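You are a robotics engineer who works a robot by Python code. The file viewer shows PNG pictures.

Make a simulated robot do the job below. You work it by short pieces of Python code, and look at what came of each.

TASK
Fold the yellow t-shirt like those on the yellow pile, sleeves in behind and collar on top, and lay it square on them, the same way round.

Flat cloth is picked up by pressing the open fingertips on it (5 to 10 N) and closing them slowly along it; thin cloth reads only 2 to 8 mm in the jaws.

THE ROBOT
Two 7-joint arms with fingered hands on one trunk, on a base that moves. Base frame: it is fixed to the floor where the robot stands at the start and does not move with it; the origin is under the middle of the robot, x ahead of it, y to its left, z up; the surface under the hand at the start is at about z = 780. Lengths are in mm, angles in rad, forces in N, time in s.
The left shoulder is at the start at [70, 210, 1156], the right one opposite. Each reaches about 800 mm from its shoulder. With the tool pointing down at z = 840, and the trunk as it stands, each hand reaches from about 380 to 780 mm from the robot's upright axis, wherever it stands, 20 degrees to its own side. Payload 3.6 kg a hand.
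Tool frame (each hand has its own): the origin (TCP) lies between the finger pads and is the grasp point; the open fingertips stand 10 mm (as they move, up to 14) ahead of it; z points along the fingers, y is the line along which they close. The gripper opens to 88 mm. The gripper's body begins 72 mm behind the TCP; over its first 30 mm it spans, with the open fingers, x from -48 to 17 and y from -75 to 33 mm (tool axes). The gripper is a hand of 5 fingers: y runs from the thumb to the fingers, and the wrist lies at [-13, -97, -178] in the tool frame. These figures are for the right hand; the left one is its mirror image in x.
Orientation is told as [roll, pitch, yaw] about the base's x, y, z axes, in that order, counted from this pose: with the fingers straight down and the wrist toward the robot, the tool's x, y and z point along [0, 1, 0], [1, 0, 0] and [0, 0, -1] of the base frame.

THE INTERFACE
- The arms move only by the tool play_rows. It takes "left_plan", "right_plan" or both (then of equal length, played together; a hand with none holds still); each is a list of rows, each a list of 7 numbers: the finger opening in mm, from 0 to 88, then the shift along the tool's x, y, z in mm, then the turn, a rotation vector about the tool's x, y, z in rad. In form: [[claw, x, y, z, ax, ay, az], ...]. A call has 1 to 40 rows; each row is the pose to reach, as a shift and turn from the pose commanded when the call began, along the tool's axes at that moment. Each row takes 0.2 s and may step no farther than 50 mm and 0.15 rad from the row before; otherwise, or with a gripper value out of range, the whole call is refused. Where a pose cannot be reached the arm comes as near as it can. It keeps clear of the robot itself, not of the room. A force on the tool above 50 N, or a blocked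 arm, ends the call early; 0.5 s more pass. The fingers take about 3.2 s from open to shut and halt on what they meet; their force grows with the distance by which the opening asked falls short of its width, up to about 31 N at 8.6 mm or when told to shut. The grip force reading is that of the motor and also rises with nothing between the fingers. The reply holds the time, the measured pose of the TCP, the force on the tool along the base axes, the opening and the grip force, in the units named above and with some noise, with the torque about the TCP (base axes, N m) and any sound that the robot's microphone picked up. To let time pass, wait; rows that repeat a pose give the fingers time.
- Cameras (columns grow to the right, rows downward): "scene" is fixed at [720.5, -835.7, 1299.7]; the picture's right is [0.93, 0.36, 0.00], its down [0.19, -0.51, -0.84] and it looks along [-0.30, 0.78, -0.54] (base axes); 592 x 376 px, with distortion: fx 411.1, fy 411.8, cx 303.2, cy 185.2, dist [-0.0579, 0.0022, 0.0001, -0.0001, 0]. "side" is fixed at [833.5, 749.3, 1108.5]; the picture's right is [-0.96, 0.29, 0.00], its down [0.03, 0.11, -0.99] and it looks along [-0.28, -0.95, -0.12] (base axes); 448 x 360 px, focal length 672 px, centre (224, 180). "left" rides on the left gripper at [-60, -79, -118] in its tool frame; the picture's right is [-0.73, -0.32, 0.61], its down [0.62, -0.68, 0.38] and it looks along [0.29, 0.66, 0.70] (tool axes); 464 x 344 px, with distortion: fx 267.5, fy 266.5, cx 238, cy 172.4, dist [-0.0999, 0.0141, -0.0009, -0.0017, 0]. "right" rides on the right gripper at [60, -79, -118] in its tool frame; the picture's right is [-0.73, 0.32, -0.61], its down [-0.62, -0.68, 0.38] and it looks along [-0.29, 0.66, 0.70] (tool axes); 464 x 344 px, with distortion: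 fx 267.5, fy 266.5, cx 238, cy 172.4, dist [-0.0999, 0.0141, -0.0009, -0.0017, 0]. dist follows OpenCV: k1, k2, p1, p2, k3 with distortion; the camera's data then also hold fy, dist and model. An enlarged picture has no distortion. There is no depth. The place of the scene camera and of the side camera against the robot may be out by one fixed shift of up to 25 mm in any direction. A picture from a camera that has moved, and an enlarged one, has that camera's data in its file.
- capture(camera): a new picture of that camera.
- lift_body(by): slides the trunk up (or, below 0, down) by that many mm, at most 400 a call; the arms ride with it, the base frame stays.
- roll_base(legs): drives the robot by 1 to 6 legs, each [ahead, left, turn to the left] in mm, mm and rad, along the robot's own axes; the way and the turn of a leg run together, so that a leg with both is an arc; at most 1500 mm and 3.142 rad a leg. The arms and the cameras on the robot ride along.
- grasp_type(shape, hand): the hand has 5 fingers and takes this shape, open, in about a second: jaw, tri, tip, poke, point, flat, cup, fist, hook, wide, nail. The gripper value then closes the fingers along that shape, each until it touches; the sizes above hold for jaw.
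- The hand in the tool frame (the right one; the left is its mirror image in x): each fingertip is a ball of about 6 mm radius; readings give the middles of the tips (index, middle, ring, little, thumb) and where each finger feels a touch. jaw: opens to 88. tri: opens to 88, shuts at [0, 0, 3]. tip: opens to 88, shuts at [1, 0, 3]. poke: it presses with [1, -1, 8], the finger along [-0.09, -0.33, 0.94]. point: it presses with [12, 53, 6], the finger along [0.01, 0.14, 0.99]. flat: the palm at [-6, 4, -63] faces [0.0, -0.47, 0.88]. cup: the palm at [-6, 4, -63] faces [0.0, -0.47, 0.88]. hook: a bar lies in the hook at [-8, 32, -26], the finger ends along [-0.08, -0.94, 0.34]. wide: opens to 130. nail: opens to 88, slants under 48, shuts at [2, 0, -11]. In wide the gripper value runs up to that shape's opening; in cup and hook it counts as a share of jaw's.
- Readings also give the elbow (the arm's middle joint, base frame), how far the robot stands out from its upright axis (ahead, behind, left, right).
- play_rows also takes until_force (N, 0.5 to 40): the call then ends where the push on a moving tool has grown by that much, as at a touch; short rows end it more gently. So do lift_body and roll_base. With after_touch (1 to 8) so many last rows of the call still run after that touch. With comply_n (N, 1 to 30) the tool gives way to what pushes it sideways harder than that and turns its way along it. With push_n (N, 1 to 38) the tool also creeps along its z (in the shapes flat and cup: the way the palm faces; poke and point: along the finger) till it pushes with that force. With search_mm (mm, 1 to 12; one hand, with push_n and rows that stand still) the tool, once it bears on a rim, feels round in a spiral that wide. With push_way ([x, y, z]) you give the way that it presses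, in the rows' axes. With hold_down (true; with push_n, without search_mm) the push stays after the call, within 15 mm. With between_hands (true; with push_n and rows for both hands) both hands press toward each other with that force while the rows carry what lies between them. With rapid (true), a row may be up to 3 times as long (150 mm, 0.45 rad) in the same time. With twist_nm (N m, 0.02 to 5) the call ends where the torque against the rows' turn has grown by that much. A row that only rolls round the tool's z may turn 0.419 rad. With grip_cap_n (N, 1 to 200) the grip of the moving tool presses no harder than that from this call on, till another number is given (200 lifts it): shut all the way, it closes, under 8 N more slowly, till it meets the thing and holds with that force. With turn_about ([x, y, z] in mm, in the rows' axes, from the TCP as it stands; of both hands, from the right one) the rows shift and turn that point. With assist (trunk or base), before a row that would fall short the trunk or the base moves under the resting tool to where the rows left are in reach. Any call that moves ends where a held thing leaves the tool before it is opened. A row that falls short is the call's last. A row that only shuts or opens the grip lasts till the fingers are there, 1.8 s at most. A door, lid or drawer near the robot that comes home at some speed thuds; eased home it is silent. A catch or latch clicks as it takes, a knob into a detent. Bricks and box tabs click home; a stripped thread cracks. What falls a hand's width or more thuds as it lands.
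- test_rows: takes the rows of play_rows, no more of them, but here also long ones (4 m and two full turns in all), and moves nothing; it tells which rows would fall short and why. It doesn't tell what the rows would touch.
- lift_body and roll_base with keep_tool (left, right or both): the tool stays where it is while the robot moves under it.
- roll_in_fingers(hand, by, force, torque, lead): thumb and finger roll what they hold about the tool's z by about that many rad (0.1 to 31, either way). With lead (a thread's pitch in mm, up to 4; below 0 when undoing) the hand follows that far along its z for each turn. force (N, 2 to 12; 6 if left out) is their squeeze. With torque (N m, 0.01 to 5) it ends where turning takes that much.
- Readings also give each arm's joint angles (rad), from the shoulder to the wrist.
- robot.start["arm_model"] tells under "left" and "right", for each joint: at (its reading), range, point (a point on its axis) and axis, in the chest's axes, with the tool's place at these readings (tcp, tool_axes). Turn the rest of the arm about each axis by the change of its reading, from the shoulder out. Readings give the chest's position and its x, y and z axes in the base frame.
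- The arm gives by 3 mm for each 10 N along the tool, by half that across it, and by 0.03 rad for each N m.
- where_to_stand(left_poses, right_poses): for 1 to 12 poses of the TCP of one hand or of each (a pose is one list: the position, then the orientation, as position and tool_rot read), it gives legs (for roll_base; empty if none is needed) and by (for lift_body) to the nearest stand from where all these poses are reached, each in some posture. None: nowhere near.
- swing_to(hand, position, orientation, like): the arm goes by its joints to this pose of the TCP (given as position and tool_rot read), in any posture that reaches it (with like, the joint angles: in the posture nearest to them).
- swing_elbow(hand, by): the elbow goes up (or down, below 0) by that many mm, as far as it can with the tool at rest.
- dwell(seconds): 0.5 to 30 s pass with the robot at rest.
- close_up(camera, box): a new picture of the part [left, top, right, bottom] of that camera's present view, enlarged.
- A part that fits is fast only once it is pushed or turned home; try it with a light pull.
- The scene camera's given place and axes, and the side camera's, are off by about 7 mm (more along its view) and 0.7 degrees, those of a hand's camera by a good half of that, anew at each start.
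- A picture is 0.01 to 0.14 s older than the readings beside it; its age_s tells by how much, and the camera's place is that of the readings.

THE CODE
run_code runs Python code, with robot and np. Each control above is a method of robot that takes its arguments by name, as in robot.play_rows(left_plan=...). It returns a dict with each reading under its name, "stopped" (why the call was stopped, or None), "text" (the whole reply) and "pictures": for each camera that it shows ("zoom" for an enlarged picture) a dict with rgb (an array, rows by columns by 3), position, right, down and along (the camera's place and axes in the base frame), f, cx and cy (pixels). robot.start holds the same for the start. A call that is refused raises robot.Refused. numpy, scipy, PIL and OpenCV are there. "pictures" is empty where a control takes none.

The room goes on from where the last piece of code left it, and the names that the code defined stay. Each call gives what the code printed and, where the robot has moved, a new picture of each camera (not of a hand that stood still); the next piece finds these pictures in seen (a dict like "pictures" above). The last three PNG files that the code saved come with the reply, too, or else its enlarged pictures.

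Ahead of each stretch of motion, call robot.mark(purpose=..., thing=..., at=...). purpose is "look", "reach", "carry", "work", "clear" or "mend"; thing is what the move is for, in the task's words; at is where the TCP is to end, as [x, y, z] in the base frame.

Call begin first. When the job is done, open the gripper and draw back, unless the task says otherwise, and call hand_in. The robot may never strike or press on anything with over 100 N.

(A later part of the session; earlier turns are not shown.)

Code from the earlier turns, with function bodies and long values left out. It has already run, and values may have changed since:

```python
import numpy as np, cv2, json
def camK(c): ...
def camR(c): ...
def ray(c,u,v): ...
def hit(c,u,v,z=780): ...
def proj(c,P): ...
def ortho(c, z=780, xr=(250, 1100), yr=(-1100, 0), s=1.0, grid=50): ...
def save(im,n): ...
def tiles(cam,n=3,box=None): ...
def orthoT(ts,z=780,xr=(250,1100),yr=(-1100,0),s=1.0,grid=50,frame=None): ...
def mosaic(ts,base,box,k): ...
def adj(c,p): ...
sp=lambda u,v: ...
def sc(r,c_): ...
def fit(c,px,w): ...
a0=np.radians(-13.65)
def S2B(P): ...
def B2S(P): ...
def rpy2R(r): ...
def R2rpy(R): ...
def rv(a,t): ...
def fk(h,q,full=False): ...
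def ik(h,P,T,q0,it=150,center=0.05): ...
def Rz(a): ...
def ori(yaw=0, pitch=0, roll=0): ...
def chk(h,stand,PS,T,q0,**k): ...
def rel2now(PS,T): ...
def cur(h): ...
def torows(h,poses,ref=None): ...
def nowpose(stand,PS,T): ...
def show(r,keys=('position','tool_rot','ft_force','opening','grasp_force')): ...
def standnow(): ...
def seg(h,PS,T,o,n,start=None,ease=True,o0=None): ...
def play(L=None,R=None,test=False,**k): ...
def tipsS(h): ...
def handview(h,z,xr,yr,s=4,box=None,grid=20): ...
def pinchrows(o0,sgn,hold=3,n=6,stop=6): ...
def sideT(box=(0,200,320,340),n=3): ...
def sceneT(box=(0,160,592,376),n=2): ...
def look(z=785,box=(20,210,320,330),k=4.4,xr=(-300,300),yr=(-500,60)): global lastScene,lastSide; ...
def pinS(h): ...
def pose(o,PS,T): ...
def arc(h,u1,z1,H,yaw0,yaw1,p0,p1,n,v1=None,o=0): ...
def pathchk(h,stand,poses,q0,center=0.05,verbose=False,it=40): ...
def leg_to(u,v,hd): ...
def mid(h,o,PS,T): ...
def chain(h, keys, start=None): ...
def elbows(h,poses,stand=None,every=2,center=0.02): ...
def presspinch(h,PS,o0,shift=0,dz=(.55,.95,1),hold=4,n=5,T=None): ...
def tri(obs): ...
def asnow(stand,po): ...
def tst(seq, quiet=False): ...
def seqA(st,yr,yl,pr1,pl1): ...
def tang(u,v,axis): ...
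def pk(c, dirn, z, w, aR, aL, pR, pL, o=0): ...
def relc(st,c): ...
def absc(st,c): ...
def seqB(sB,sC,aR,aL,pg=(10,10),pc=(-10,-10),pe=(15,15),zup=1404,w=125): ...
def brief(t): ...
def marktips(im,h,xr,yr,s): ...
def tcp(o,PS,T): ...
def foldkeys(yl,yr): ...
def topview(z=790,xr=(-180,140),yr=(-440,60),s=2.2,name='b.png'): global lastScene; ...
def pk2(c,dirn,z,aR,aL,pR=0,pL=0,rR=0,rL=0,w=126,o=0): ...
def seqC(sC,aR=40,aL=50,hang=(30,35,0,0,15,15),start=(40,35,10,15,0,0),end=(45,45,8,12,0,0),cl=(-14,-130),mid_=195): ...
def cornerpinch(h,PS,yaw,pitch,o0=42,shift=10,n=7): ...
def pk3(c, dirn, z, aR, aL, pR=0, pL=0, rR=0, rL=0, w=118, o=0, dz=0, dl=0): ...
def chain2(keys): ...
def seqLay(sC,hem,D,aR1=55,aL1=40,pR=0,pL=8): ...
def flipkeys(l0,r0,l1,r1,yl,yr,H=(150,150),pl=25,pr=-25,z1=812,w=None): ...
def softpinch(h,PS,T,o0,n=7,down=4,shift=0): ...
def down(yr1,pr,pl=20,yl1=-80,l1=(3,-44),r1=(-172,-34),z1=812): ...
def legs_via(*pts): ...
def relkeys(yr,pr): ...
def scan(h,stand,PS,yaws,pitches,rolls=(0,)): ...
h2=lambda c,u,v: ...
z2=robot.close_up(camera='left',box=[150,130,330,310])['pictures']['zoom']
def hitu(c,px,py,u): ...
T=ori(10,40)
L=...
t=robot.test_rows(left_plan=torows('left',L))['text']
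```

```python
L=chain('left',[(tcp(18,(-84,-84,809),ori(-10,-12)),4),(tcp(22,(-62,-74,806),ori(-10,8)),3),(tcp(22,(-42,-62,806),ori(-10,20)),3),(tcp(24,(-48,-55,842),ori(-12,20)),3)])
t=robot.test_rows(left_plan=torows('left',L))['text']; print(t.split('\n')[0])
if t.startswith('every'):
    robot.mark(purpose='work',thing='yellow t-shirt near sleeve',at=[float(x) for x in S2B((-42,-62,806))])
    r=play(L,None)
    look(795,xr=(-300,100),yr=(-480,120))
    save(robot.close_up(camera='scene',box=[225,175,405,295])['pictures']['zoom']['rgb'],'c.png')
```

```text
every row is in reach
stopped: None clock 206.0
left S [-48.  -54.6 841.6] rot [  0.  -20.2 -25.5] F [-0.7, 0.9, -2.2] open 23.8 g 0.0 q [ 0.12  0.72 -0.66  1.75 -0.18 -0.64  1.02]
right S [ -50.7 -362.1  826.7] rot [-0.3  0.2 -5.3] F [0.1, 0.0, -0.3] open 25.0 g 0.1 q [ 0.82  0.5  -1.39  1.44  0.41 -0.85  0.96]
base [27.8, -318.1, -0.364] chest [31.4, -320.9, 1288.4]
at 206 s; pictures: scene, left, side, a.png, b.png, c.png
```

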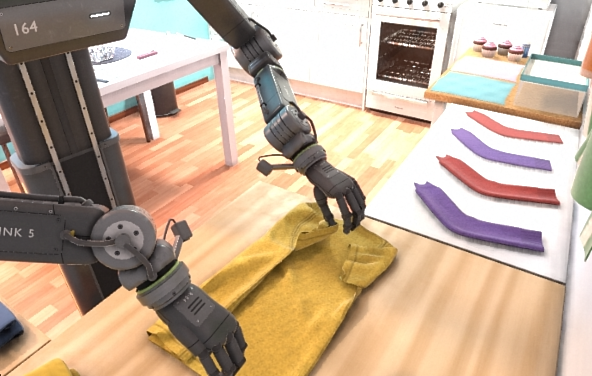

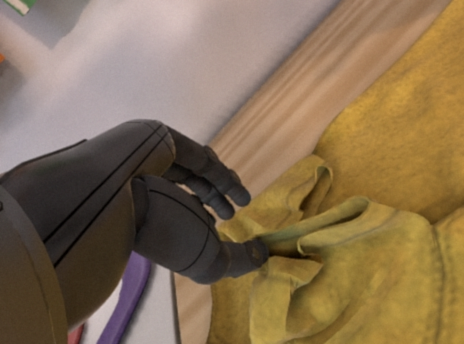

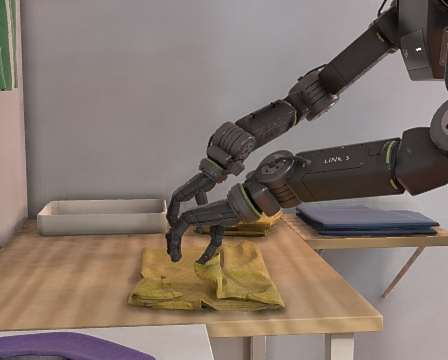

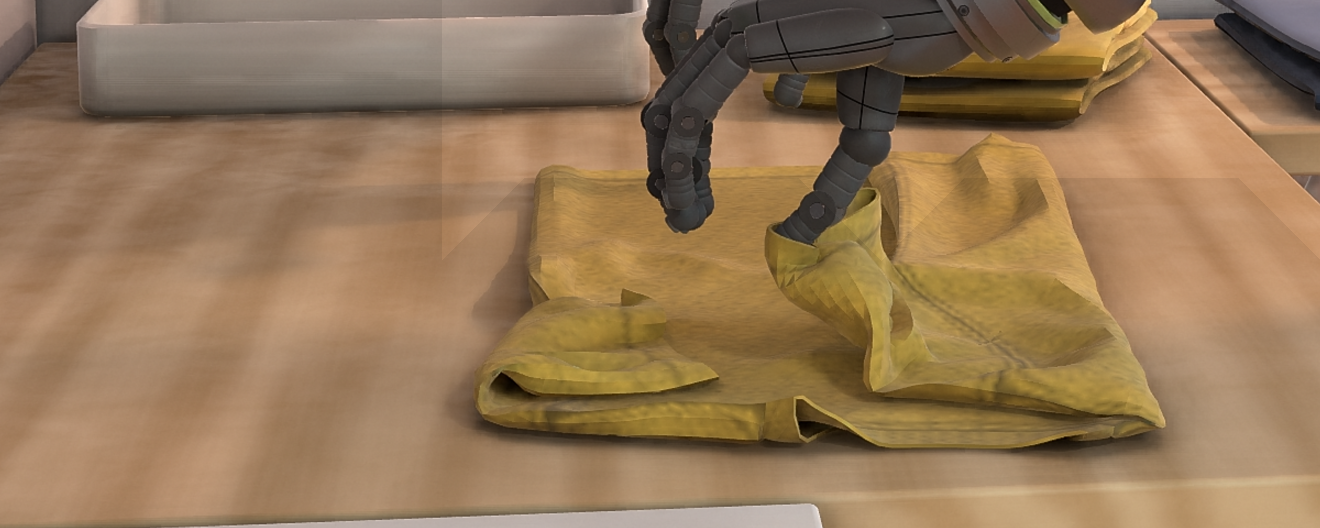

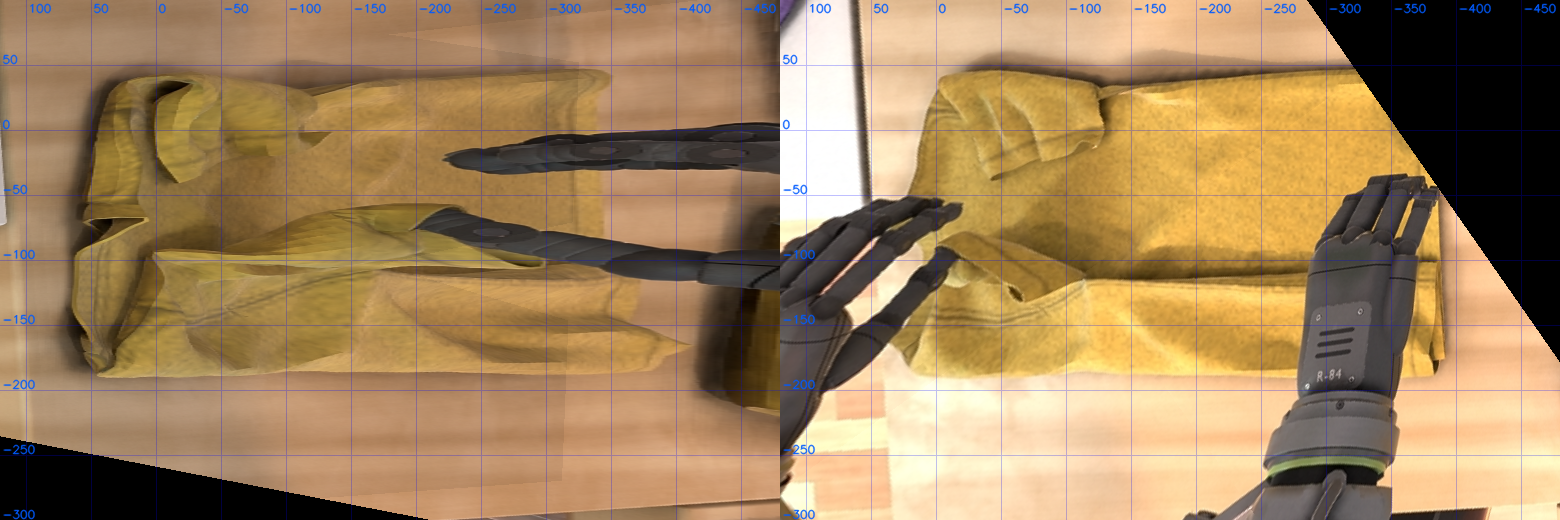

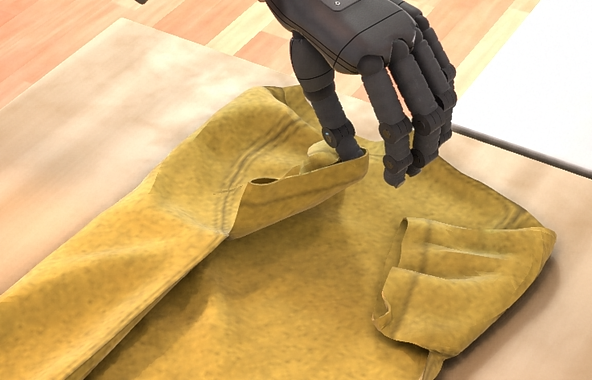

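```python
def thumb(h,o,PS,T): return (o,S2B(PS)-T@np.array([0,-(o/2+7),2.]),T)
print(tipsS('left').round())
L=chain('left',[(thumb('left',26,(-70,-54,826),ori(-14,0)),3),(thumb('left',30,(-72,-54,832),ori(-18,-22)),3),(thumb('left',40,(-76,-52,866),ori(-28,-24)),3),(tcp(62,(-115,-58,868),ori(-60,-10)),5),(tcp(74,(-146,-60,848),ori(-86,0)),4)])
t=robot.test_rows(left_plan=torows('left',L))['text']; print(t.split('\n')[0])
if t.startswith('every'):
    robot.mark(purpose='mend',thing='yellow t-shirt near sleeve',at=[float(x) for x in S2B((-146,-60,848))])
    r=play(L,None)
    look(795,xr=(-300,100),yr=(-480,120))
    save(robot.close_up(camera='scene',box=[225,175,405,295])['pictures']['zoom']['rgb'],'c.png')
```

```text
[[-31. -63. 845.]
 [-28. -50. 845.]
 [-27. -36. 848.]
 [-25. -23. 857.]
 [-63. -51. 834.]]
every row is in reach
stopped: None clock 210.3
left S [-145.6  -59.   848.3] rot [  0.1  -0.2 -99.7] F [-0.1, 0.1, -0.1] open 73.9 g 0.0 q [ 0.47  0.97 -0.97  1.71  1.53 -0.86 -1.02]
right S [ -50.6 -362.   826.7] rot [-0.3  0.2 -5.3] F [0.1, -0.4, 0.2] open 25.0 g 0.2 q [ 0.82  0.5  -1.39  1.44  0.41 -0.85  0.96]
base [27.8, -318.1, -0.364] chest [31.8, -320.8, 1288.4]
at 210 s; pictures: scene, left, side, a.png, b.png, c.png
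```

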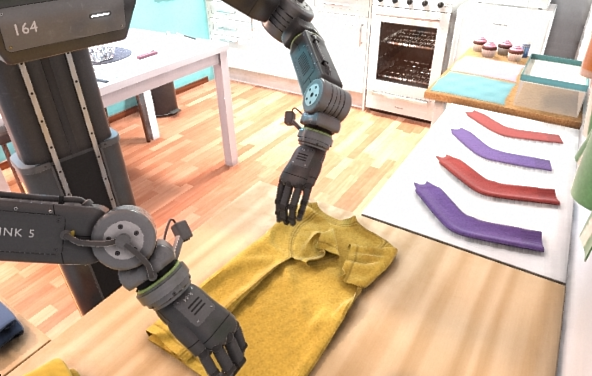

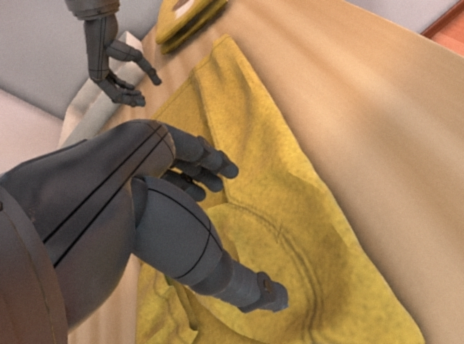

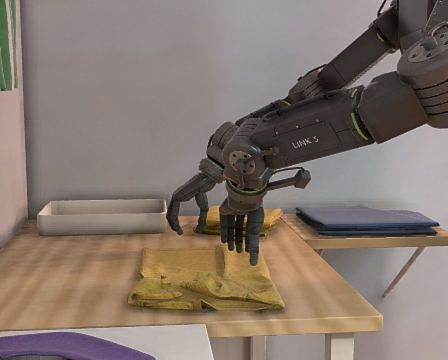

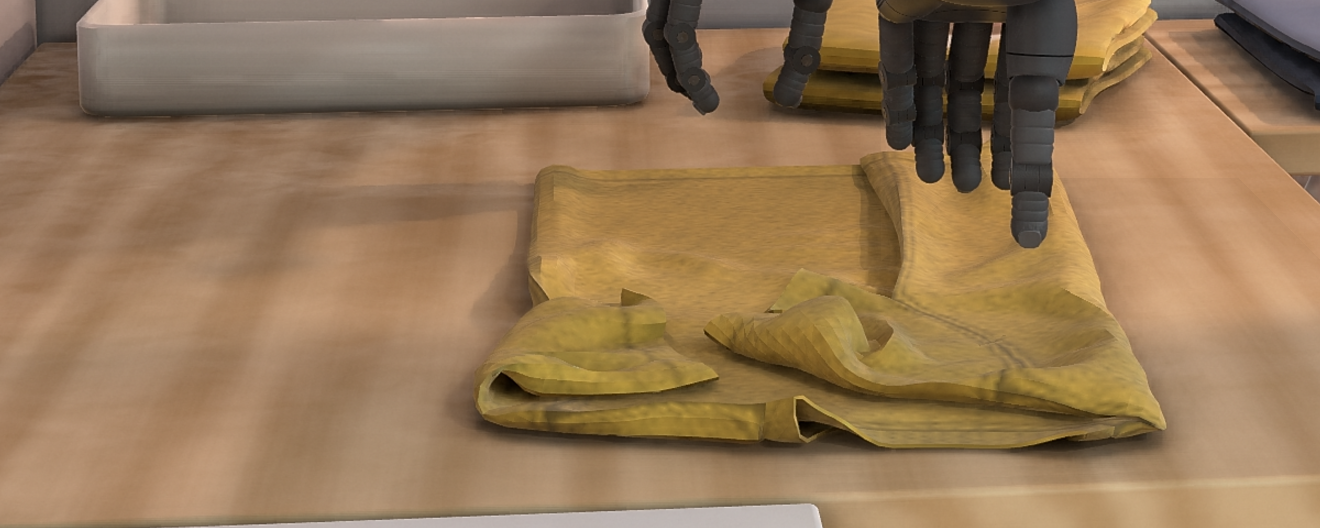

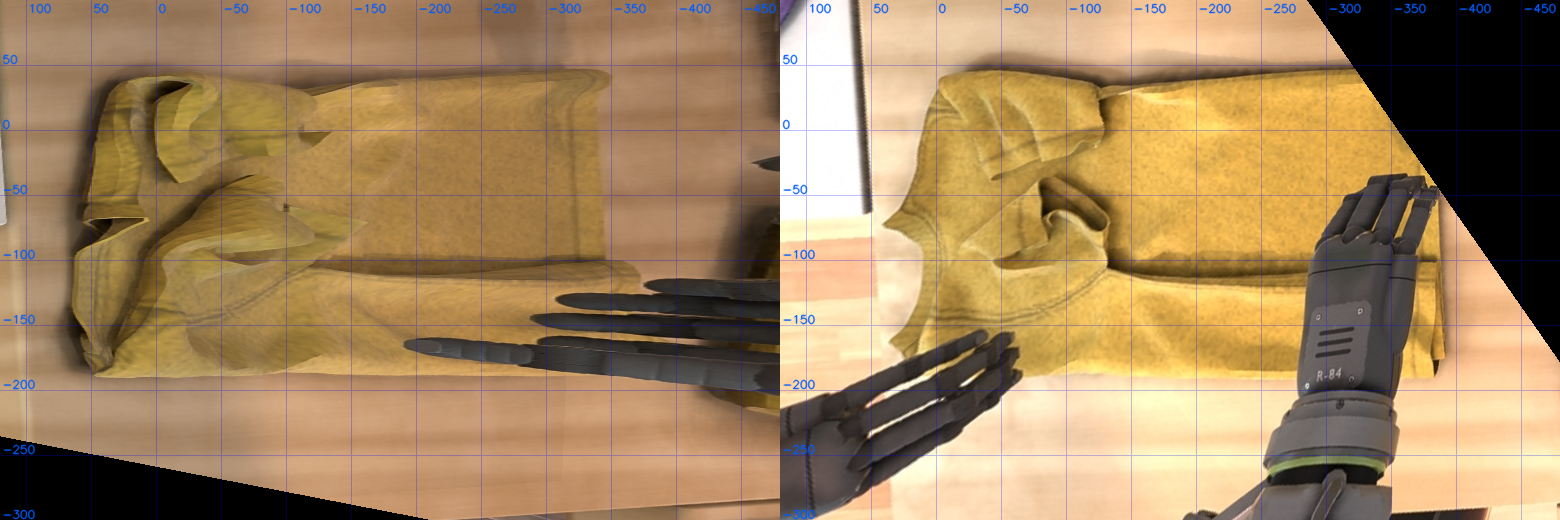

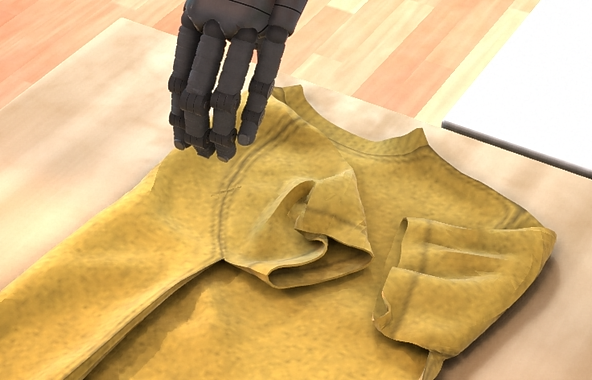

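```python
L=chain('left',[(tcp(74,(-145,-62,838),ori(-86,0)),3),(tcp(74,(-144,-63,797),ori(-86,0)),4),(tcp(74,(-180,-63,796),ori(-86,0)),6)])
R=chain('right',[(tcp(18,(-115,-305,828),ori(15,0)),4),(tcp(14,(-142,-288,797),ori(20,0)),3),(tcp(14,(-164,-288,796),ori(20,0)),6)])
t=robot.test_rows(left_plan=torows('left',L),right_plan=torows('right',R))['text']; print(t.split('\n')[0])
if t.startswith('every'):
    robot.mark(purpose='mend',thing='yellow t-shirt near side fold',at=[float(x) for x in S2B((-180,-63,796))])
    r=play(L,R)
    look(792,xr=(-300,100),yr=(-480,120))
    save(robot.close_up(camera='scene',box=[225,175,405,295])['pictures']['zoom']['rgb'],'c.png')
```

```text
every row is in reach
stopped: None clock 213.4
left S [-179.9  -62.5  795.9] rot [ -0.1   0.2 -99.6] F [0.6, -0.1, 0.2] open 73.9 g 0.2 q [ 0.39  0.93 -1.03  1.66  1.48 -0.74 -1.06]
right S [-163.6 -287.3  795.4] rot [-0.2 -0.1  6.1] F [0.6, -0.1, 0.5] open 13.7 g 0.0 q [ 0.64  0.51 -1.48  1.7   0.14 -0.92  1.04]
base [27.8, -318.1, -0.364] chest [31.2, -320.5, 1289.2]
at 213 s; pictures: scene, right, left, side, a.png, b.png, c.png
```

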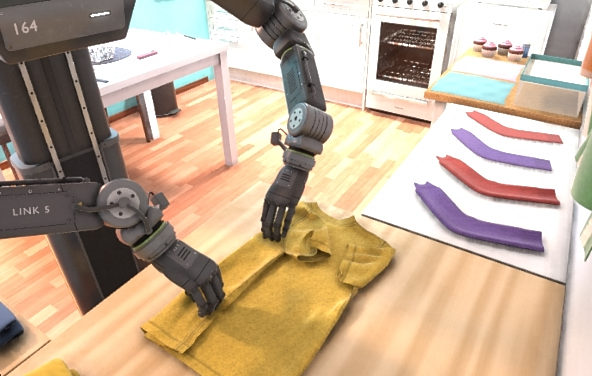

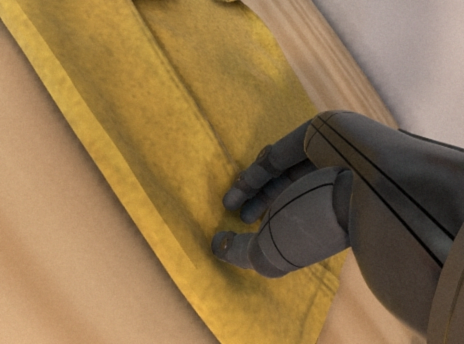

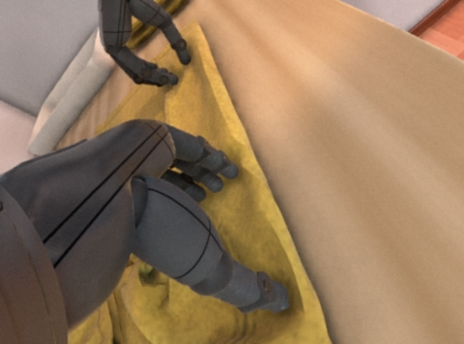

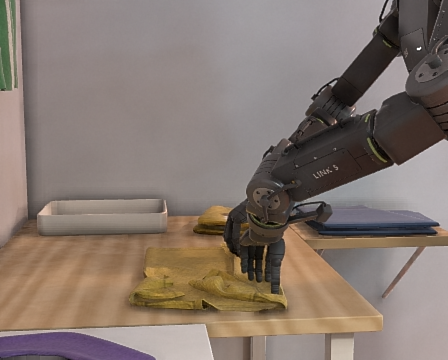

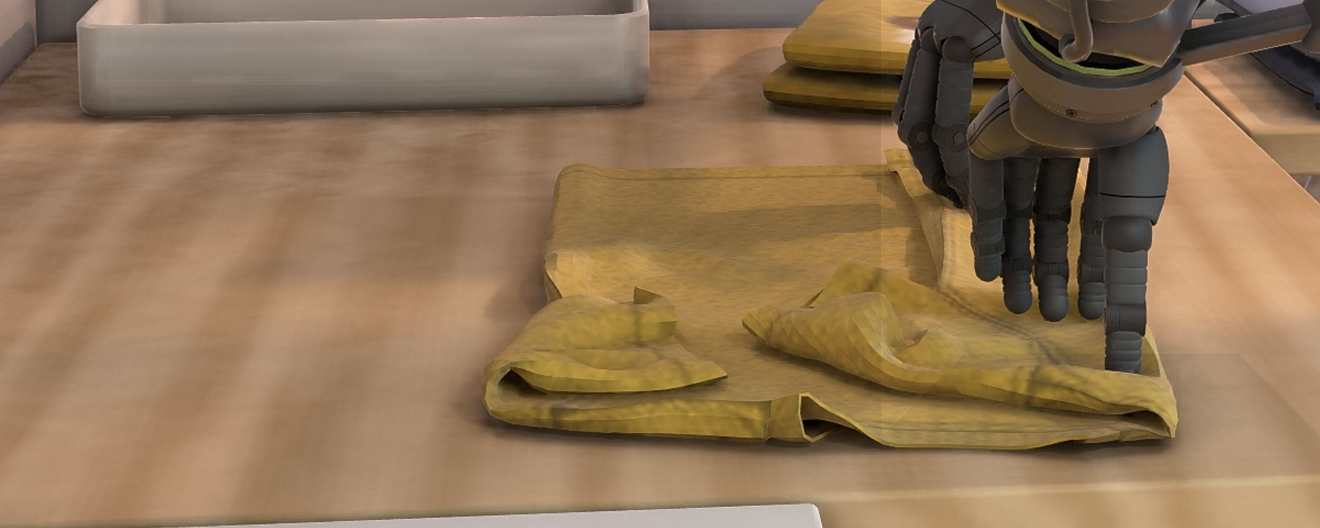

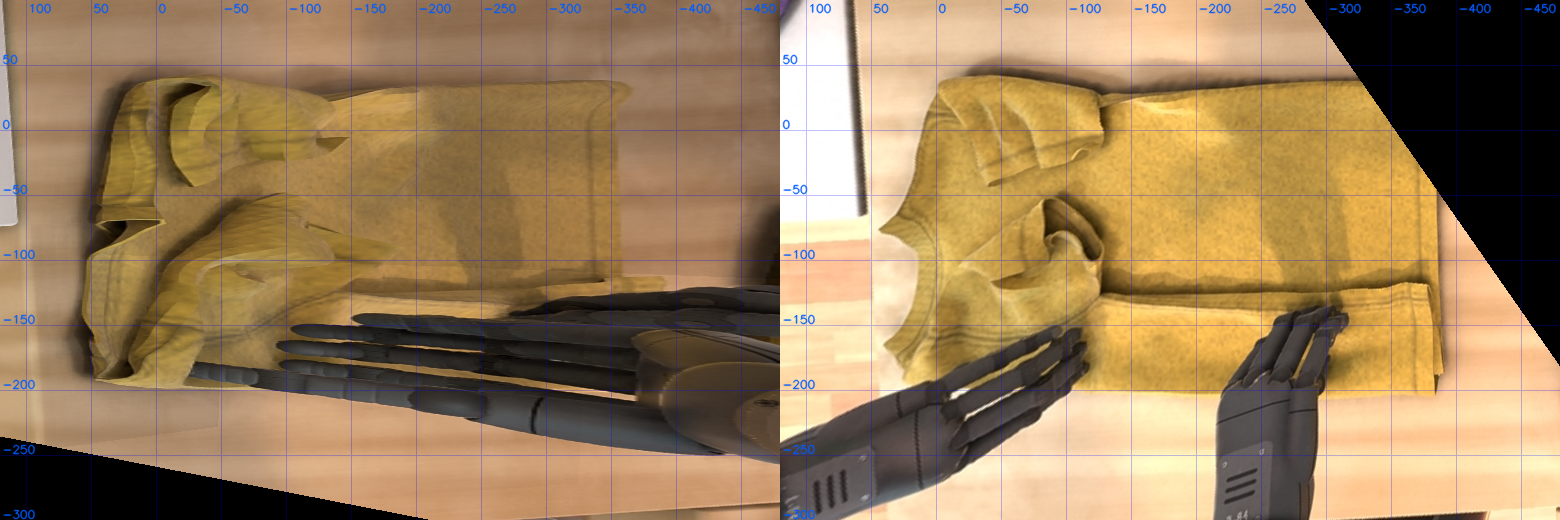

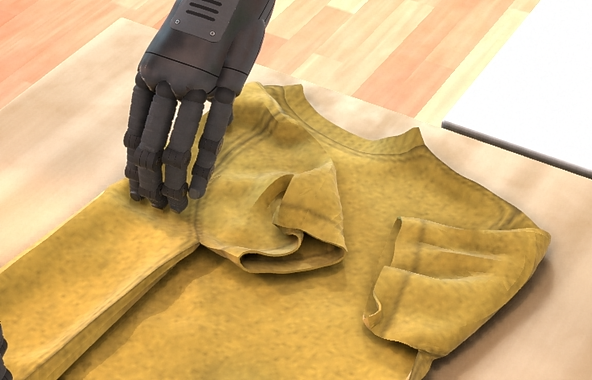

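```python
Lk=[(tcp(66,(-178,-60,826),ori(-80,0)),2),(tcp(42,(-158,-38,832),ori(-50,-5)),4),(tcp(30,(-136,-34,808),ori(-35,-8)),3),(tcp(30,(-76,-72,803),ori(-30,-8)),5),(tcp(30,(-66,-62,832),ori(-15,12)),3),(tcp(32,(-58,-52,826),ori(-8,26)),2)]
Rk=[(tcp(16,(-160,-291,824),ori(20,0)),2),(tcp(30,(-70,-340,835),ori(12,0)),6),(tcp(42,(10,-358,816),ori(5,0)),7),(tcp(42,(20,-358,802),ori(5,0)),4)]
L=chain('left',Lk); R=chain('right',Rk)
t=robot.test_rows(left_plan=torows('left',L),right_plan=torows('right',R))['text']; print(t.split('\n')[0])
if t.startswith('every'):
    robot.mark(purpose='reach',thing='yellow t-shirt far cuff and hem corner',at=[float(x) for x in S2B((-58,-52,826))])
    r=play(L,R)
    look(792,xr=(-300,100),yr=(-480,120))
    a=handview('left',795,(-100,60),(-160,20),s=3.4); b=handview('right',785,(-80,80),(-440,-260),s=3.4)
    save(np.hstack([a,b]),'c.png')
```

```text
every row is in reach
stopped: stopped in row 3 (left hand): the held thing left the tool; the commanded pose is now the measured one clock 214.4
left S [-176.1  -57.5  828.1] rot [ -0.5   0.7 -88. ] F [-0.1, -0.4, -0.4] open 51.8 g 0.0 q [ 0.36  1.02 -1.    1.82  1.31 -0.67 -0.69]
right S [-155.1 -295.   827. ] rot [0.2 0.1 5.6] F [0.1, -0.2, 0.1] open 17.5 g 0.2 q [ 0.69  0.55 -1.45  1.78  0.22 -0.98  1.01]
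base [27.8, -318.1, -0.364] chest [31.3, -320.6, 1289.2]
at 215 s; pictures: scene, right, left, side, a.png, b.png, c.png
```

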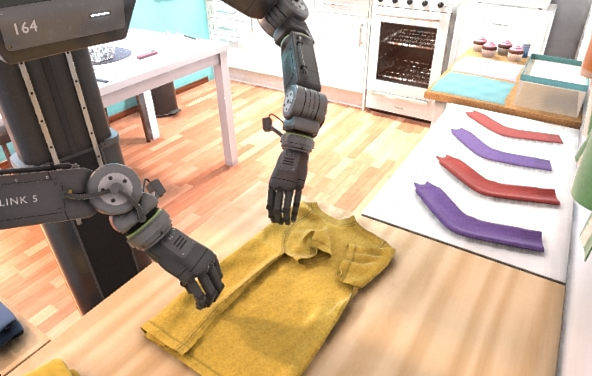

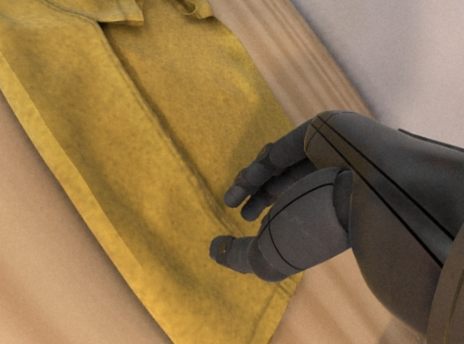

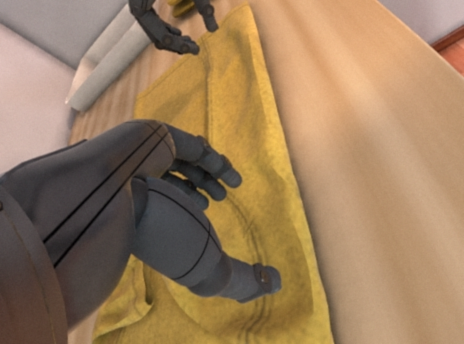

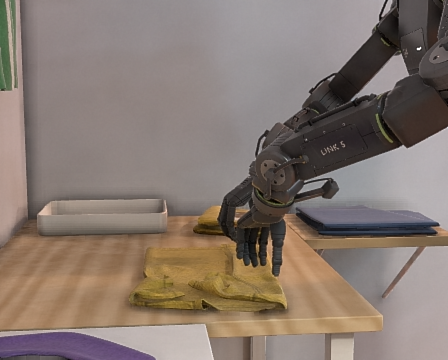

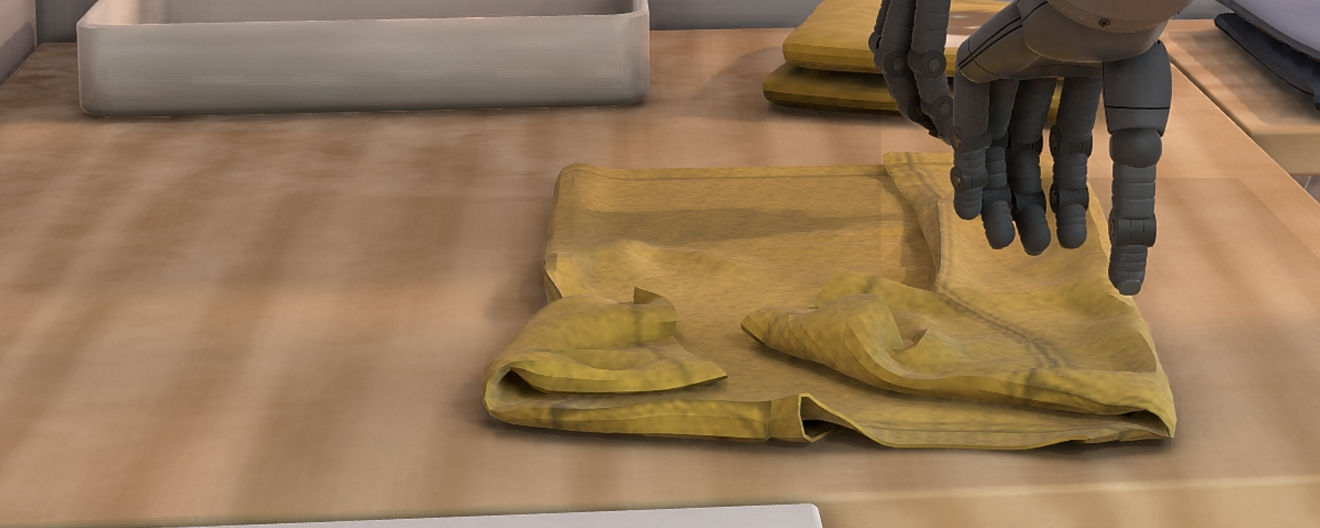

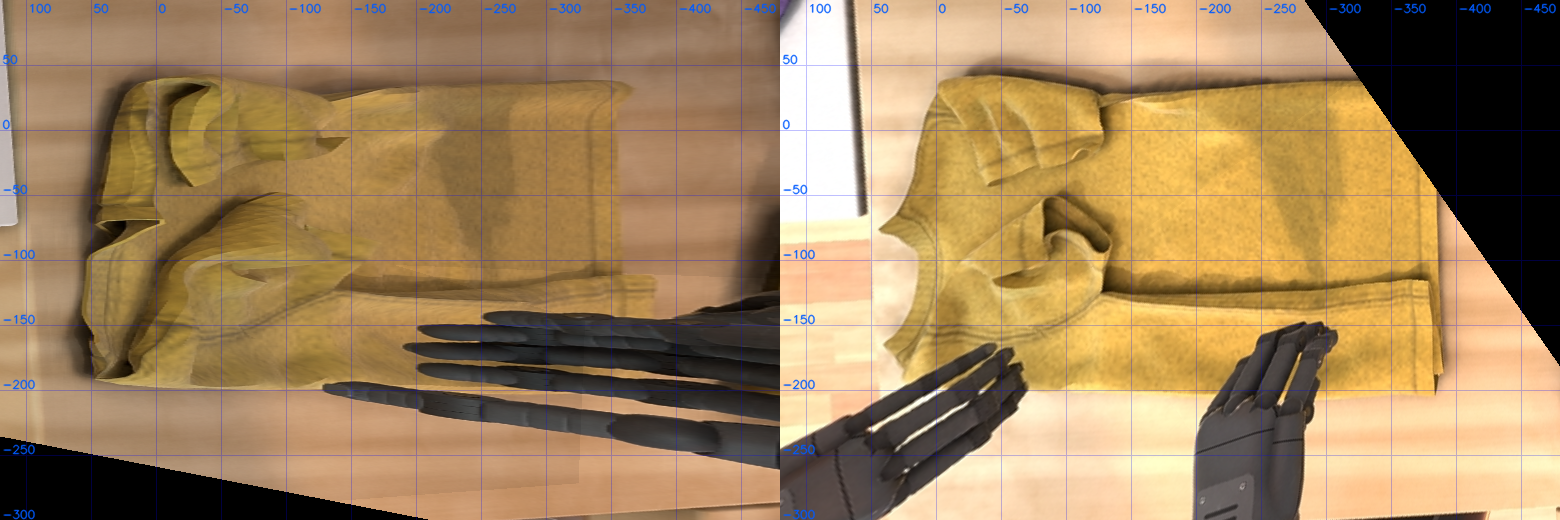

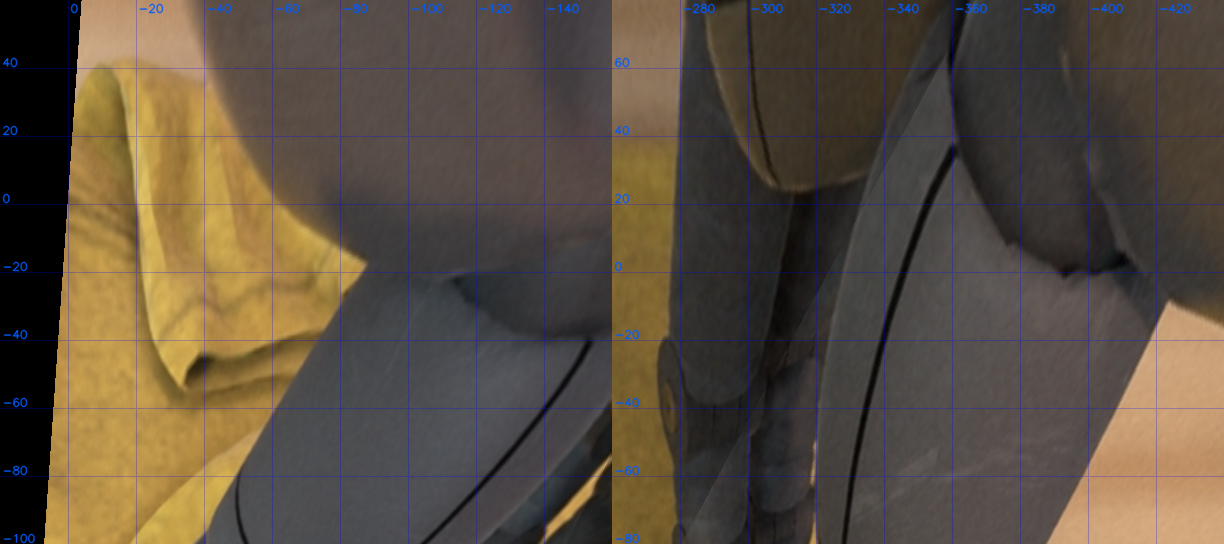

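```python
Lk=[(tcp(38,(-158,-38,830),ori(-50,-5)),3),(tcp(30,(-136,-34,808),ori(-35,-8)),3),(tcp(30,(-76,-72,803),ori(-30,-8)),5),(tcp(30,(-66,-62,832),ori(-15,12)),3),(tcp(32,(-58,-52,826),ori(-8,26)),2)]
Rk=[(tcp(30,(-70,-340,835),ori(12,0)),5),(tcp(42,(10,-358,816),ori(5,0)),7),(tcp(42,(20,-358,802),ori(5,0)),4)]
L=chain('left',Lk); R=chain('right',Rk)
t=robot.test_rows(left_plan=torows('left',L),right_plan=torows('right',R))['text']; print(t.split('\n')[0])
if t.startswith('every'):
    robot.mark(purpose='reach',thing='yellow t-shirt far cuff and hem corner',at=[float(x) for x in S2B((-58,-52,826))])
    r=play(L,R)
    look(792,xr=(-300,100),yr=(-480,120))
    a=handview('left',795,(-100,60),(-160,20),s=3.4); b=handview('right',785,(-80,80),(-440,-260),s=3.4)
    save(np.hstack([a,b]),'c.png')
```

```text
every row is in reach
stopped: None clock 218.4
left S [-58.2 -52.4 826.5] rot [  0.1 -25.8 -21.7] F [-0.2, 0.7, -2.0] open 32.6 g 0.0 q [-0.1   0.46 -0.37  1.71 -0.37 -0.5   0.88]
right S [  20.  -358.5  801.7] rot [ 0.1 -0.2 -8.6] F [-0.1, -0.1, -0.1] open 40.3 g 0.1 q [ 0.87  0.25 -1.34  0.94  0.51 -0.68  0.8 ]
base [27.8, -318.1, -0.364] chest [31.5, -321.0, 1289.1]
at 218 s; pictures: scene, right, left, side, a.png, b.png, c.png
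```

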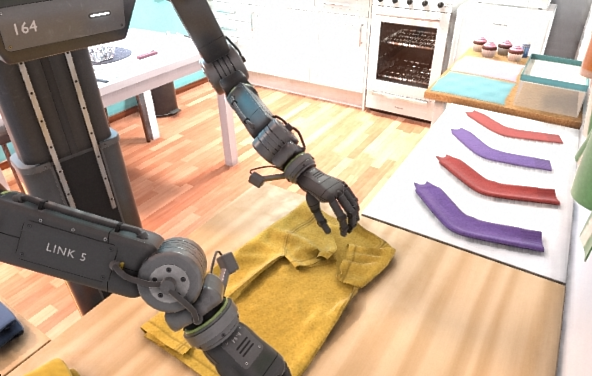

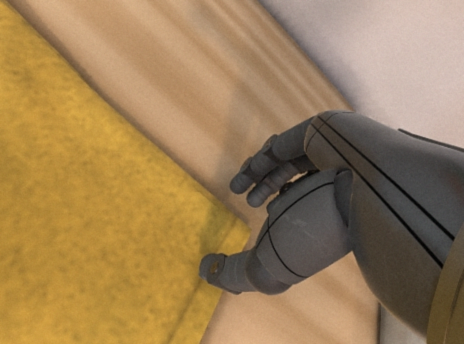

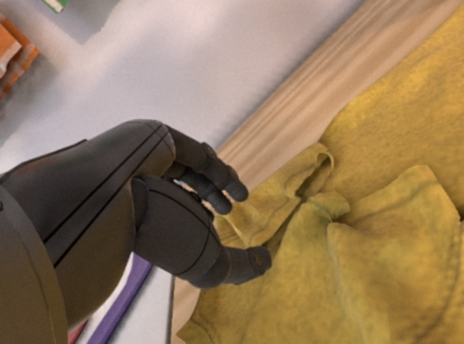

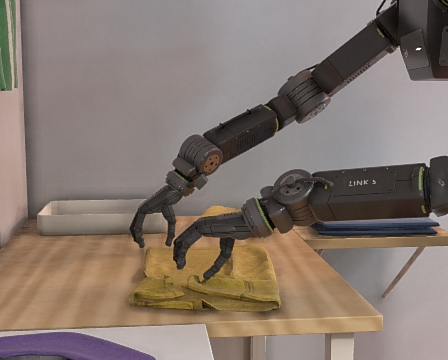

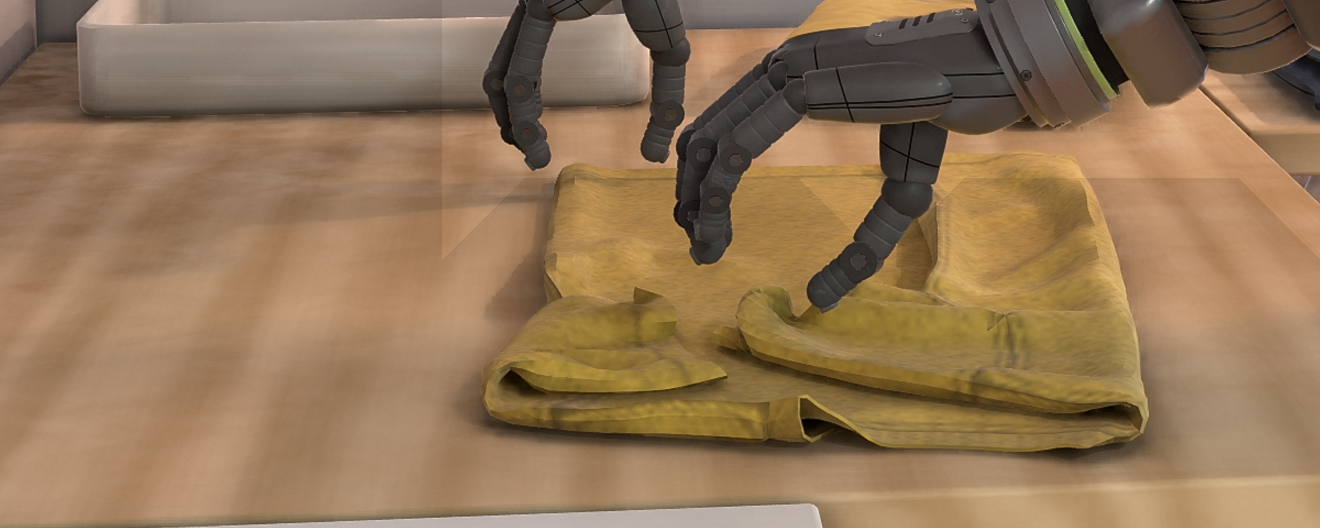

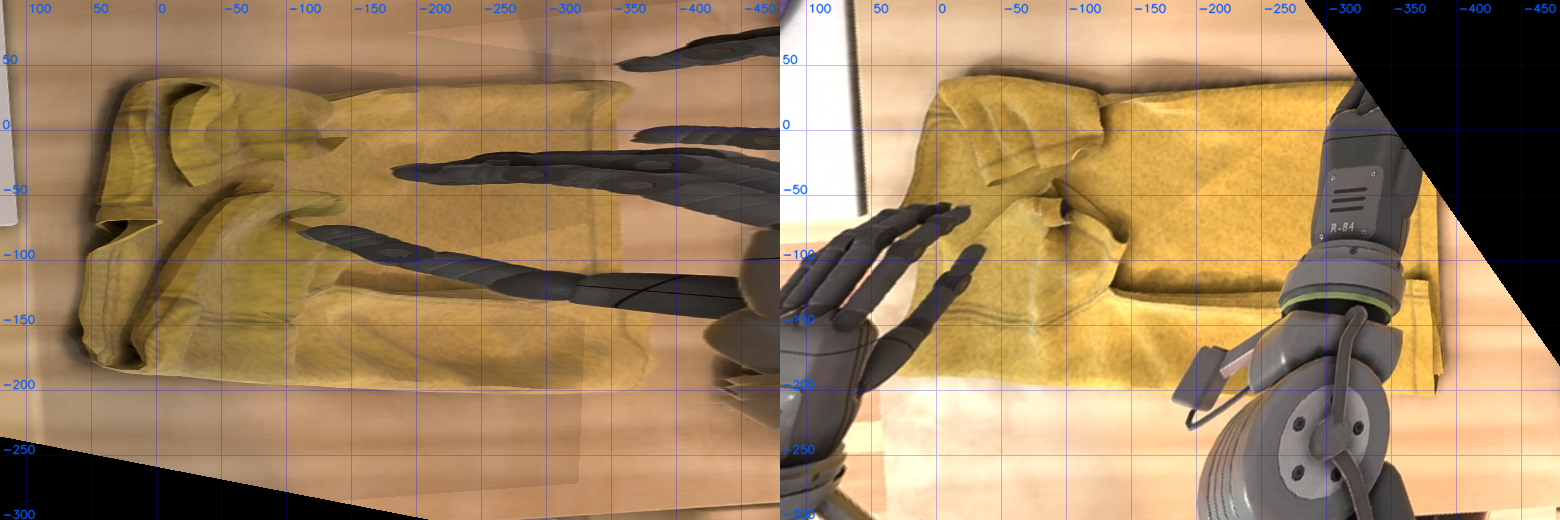

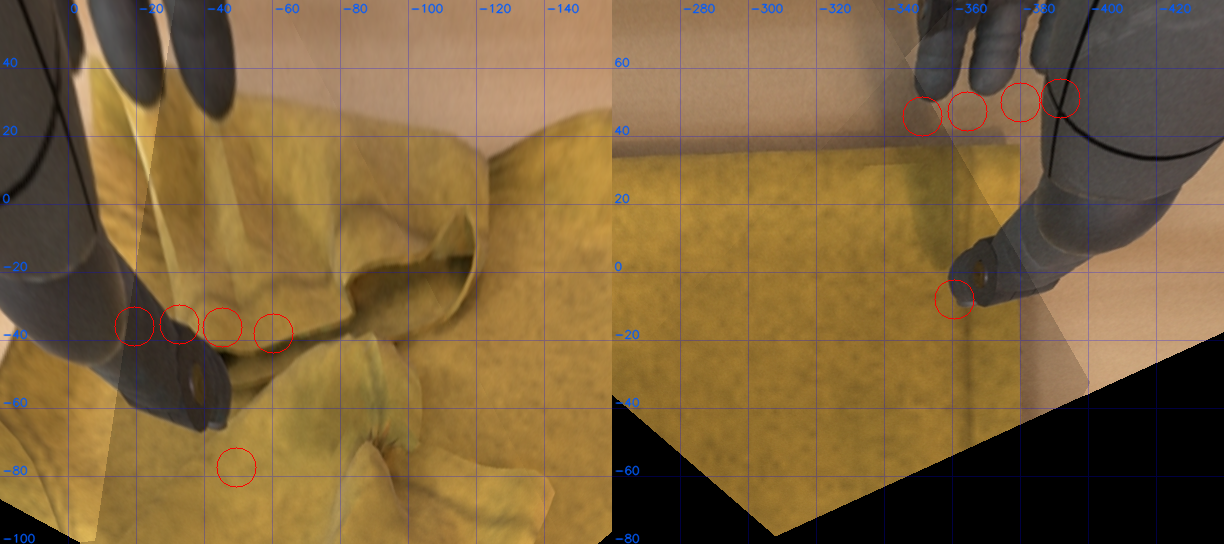

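```python
robot.mark(purpose='reach',thing='yellow t-shirt far hem corner',at=[float(x) for x in S2B((8,-358,791))])
rows=presspinch('right',(25,-357,792),41,shift=-17,dz=(.5,1),hold=3,n=6)
r=show(robot.play_rows(right_plan=rows,push_n=6.5)); print(r['right_fingertips'])
L=chain('left',[(tcp(32,(-105,-46,826),ori(-22,10)),3),(tcp(32,(-128,-38,799),ori(-28,0)),3),(tcp(32,(-158,-22,797),ori(-28,0)),5),(tcp(32,(-155,-22,828),ori(-24,4)),2),(tcp(32,(-80,-40,832),ori(-10,22)),4)])
t=robot.test_rows(left_plan=torows('left',L))['text']; print(t.split('\n')[0])
if t.startswith('every'):
    robot.mark(purpose='mend',thing='yellow t-shirt near shoulder fold',at=[float(x) for x in S2B((-158,-22,797))])
    r=play(L,None)
    look(792,xr=(-300,100),yr=(-480,120))
    save(np.hstack([robot.close_up(camera='left',box=[170,110,390,310])['pictures']['zoom']['rgb'],robot.close_up(camera='right',box=[150,150,310,300])['pictures']['zoom']['rgb']]),'c.png')
```

```text
stopped: None clock 221.5
left S [-58.6 -52.  826.3] rot [  0.2 -25.9 -21.6] F [-0.3, 0.5, -2.5] open 32.6 g 0.0 q [-0.1   0.46 -0.36  1.71 -0.38 -0.5   0.88]
right S [   9.4 -357.7  789.2] rot [ 0.3 -0.7 -8.7] F [2.2, -0.3, 8.8] open 7.9 g 30.7 q [ 0.83  0.26 -1.33  0.95  0.46 -0.66  0.83]
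base [27.8, -318.1, -0.364] chest [30.6, -320.4, 1289.1]
[[4.4, 13.2, 3.6], [-8.4, 10.6, 3.1], [-23.1, 5.0, 0.5], [-35.3, 5.7, -11.0], [1.3, 1.1, -1.7]]
every row is in reach
stopped: None clock 226.3
left S [-79.6 -40.2 832.1] rot [  0. -22. -24.] F [-0.2, 0.4, -1.8] open 32.6 g 0.0 q [-0.11  0.62 -0.45  1.8  -0.26 -0.57  0.93]
right S [   9.4 -358.4  789.8] rot [ 0.3 -0.7 -8.7] F [1.7, -2.1, 10.0] open 5.5 g 30.9 q [ 0.83  0.26 -1.33  0.95  0.46 -0.66  0.83]
base [27.8, -318.1, -0.364] chest [30.3, -320.4, 1289.0]
at 226 s; pictures: scene, right, left, side, a.png, b.png, c.png
```

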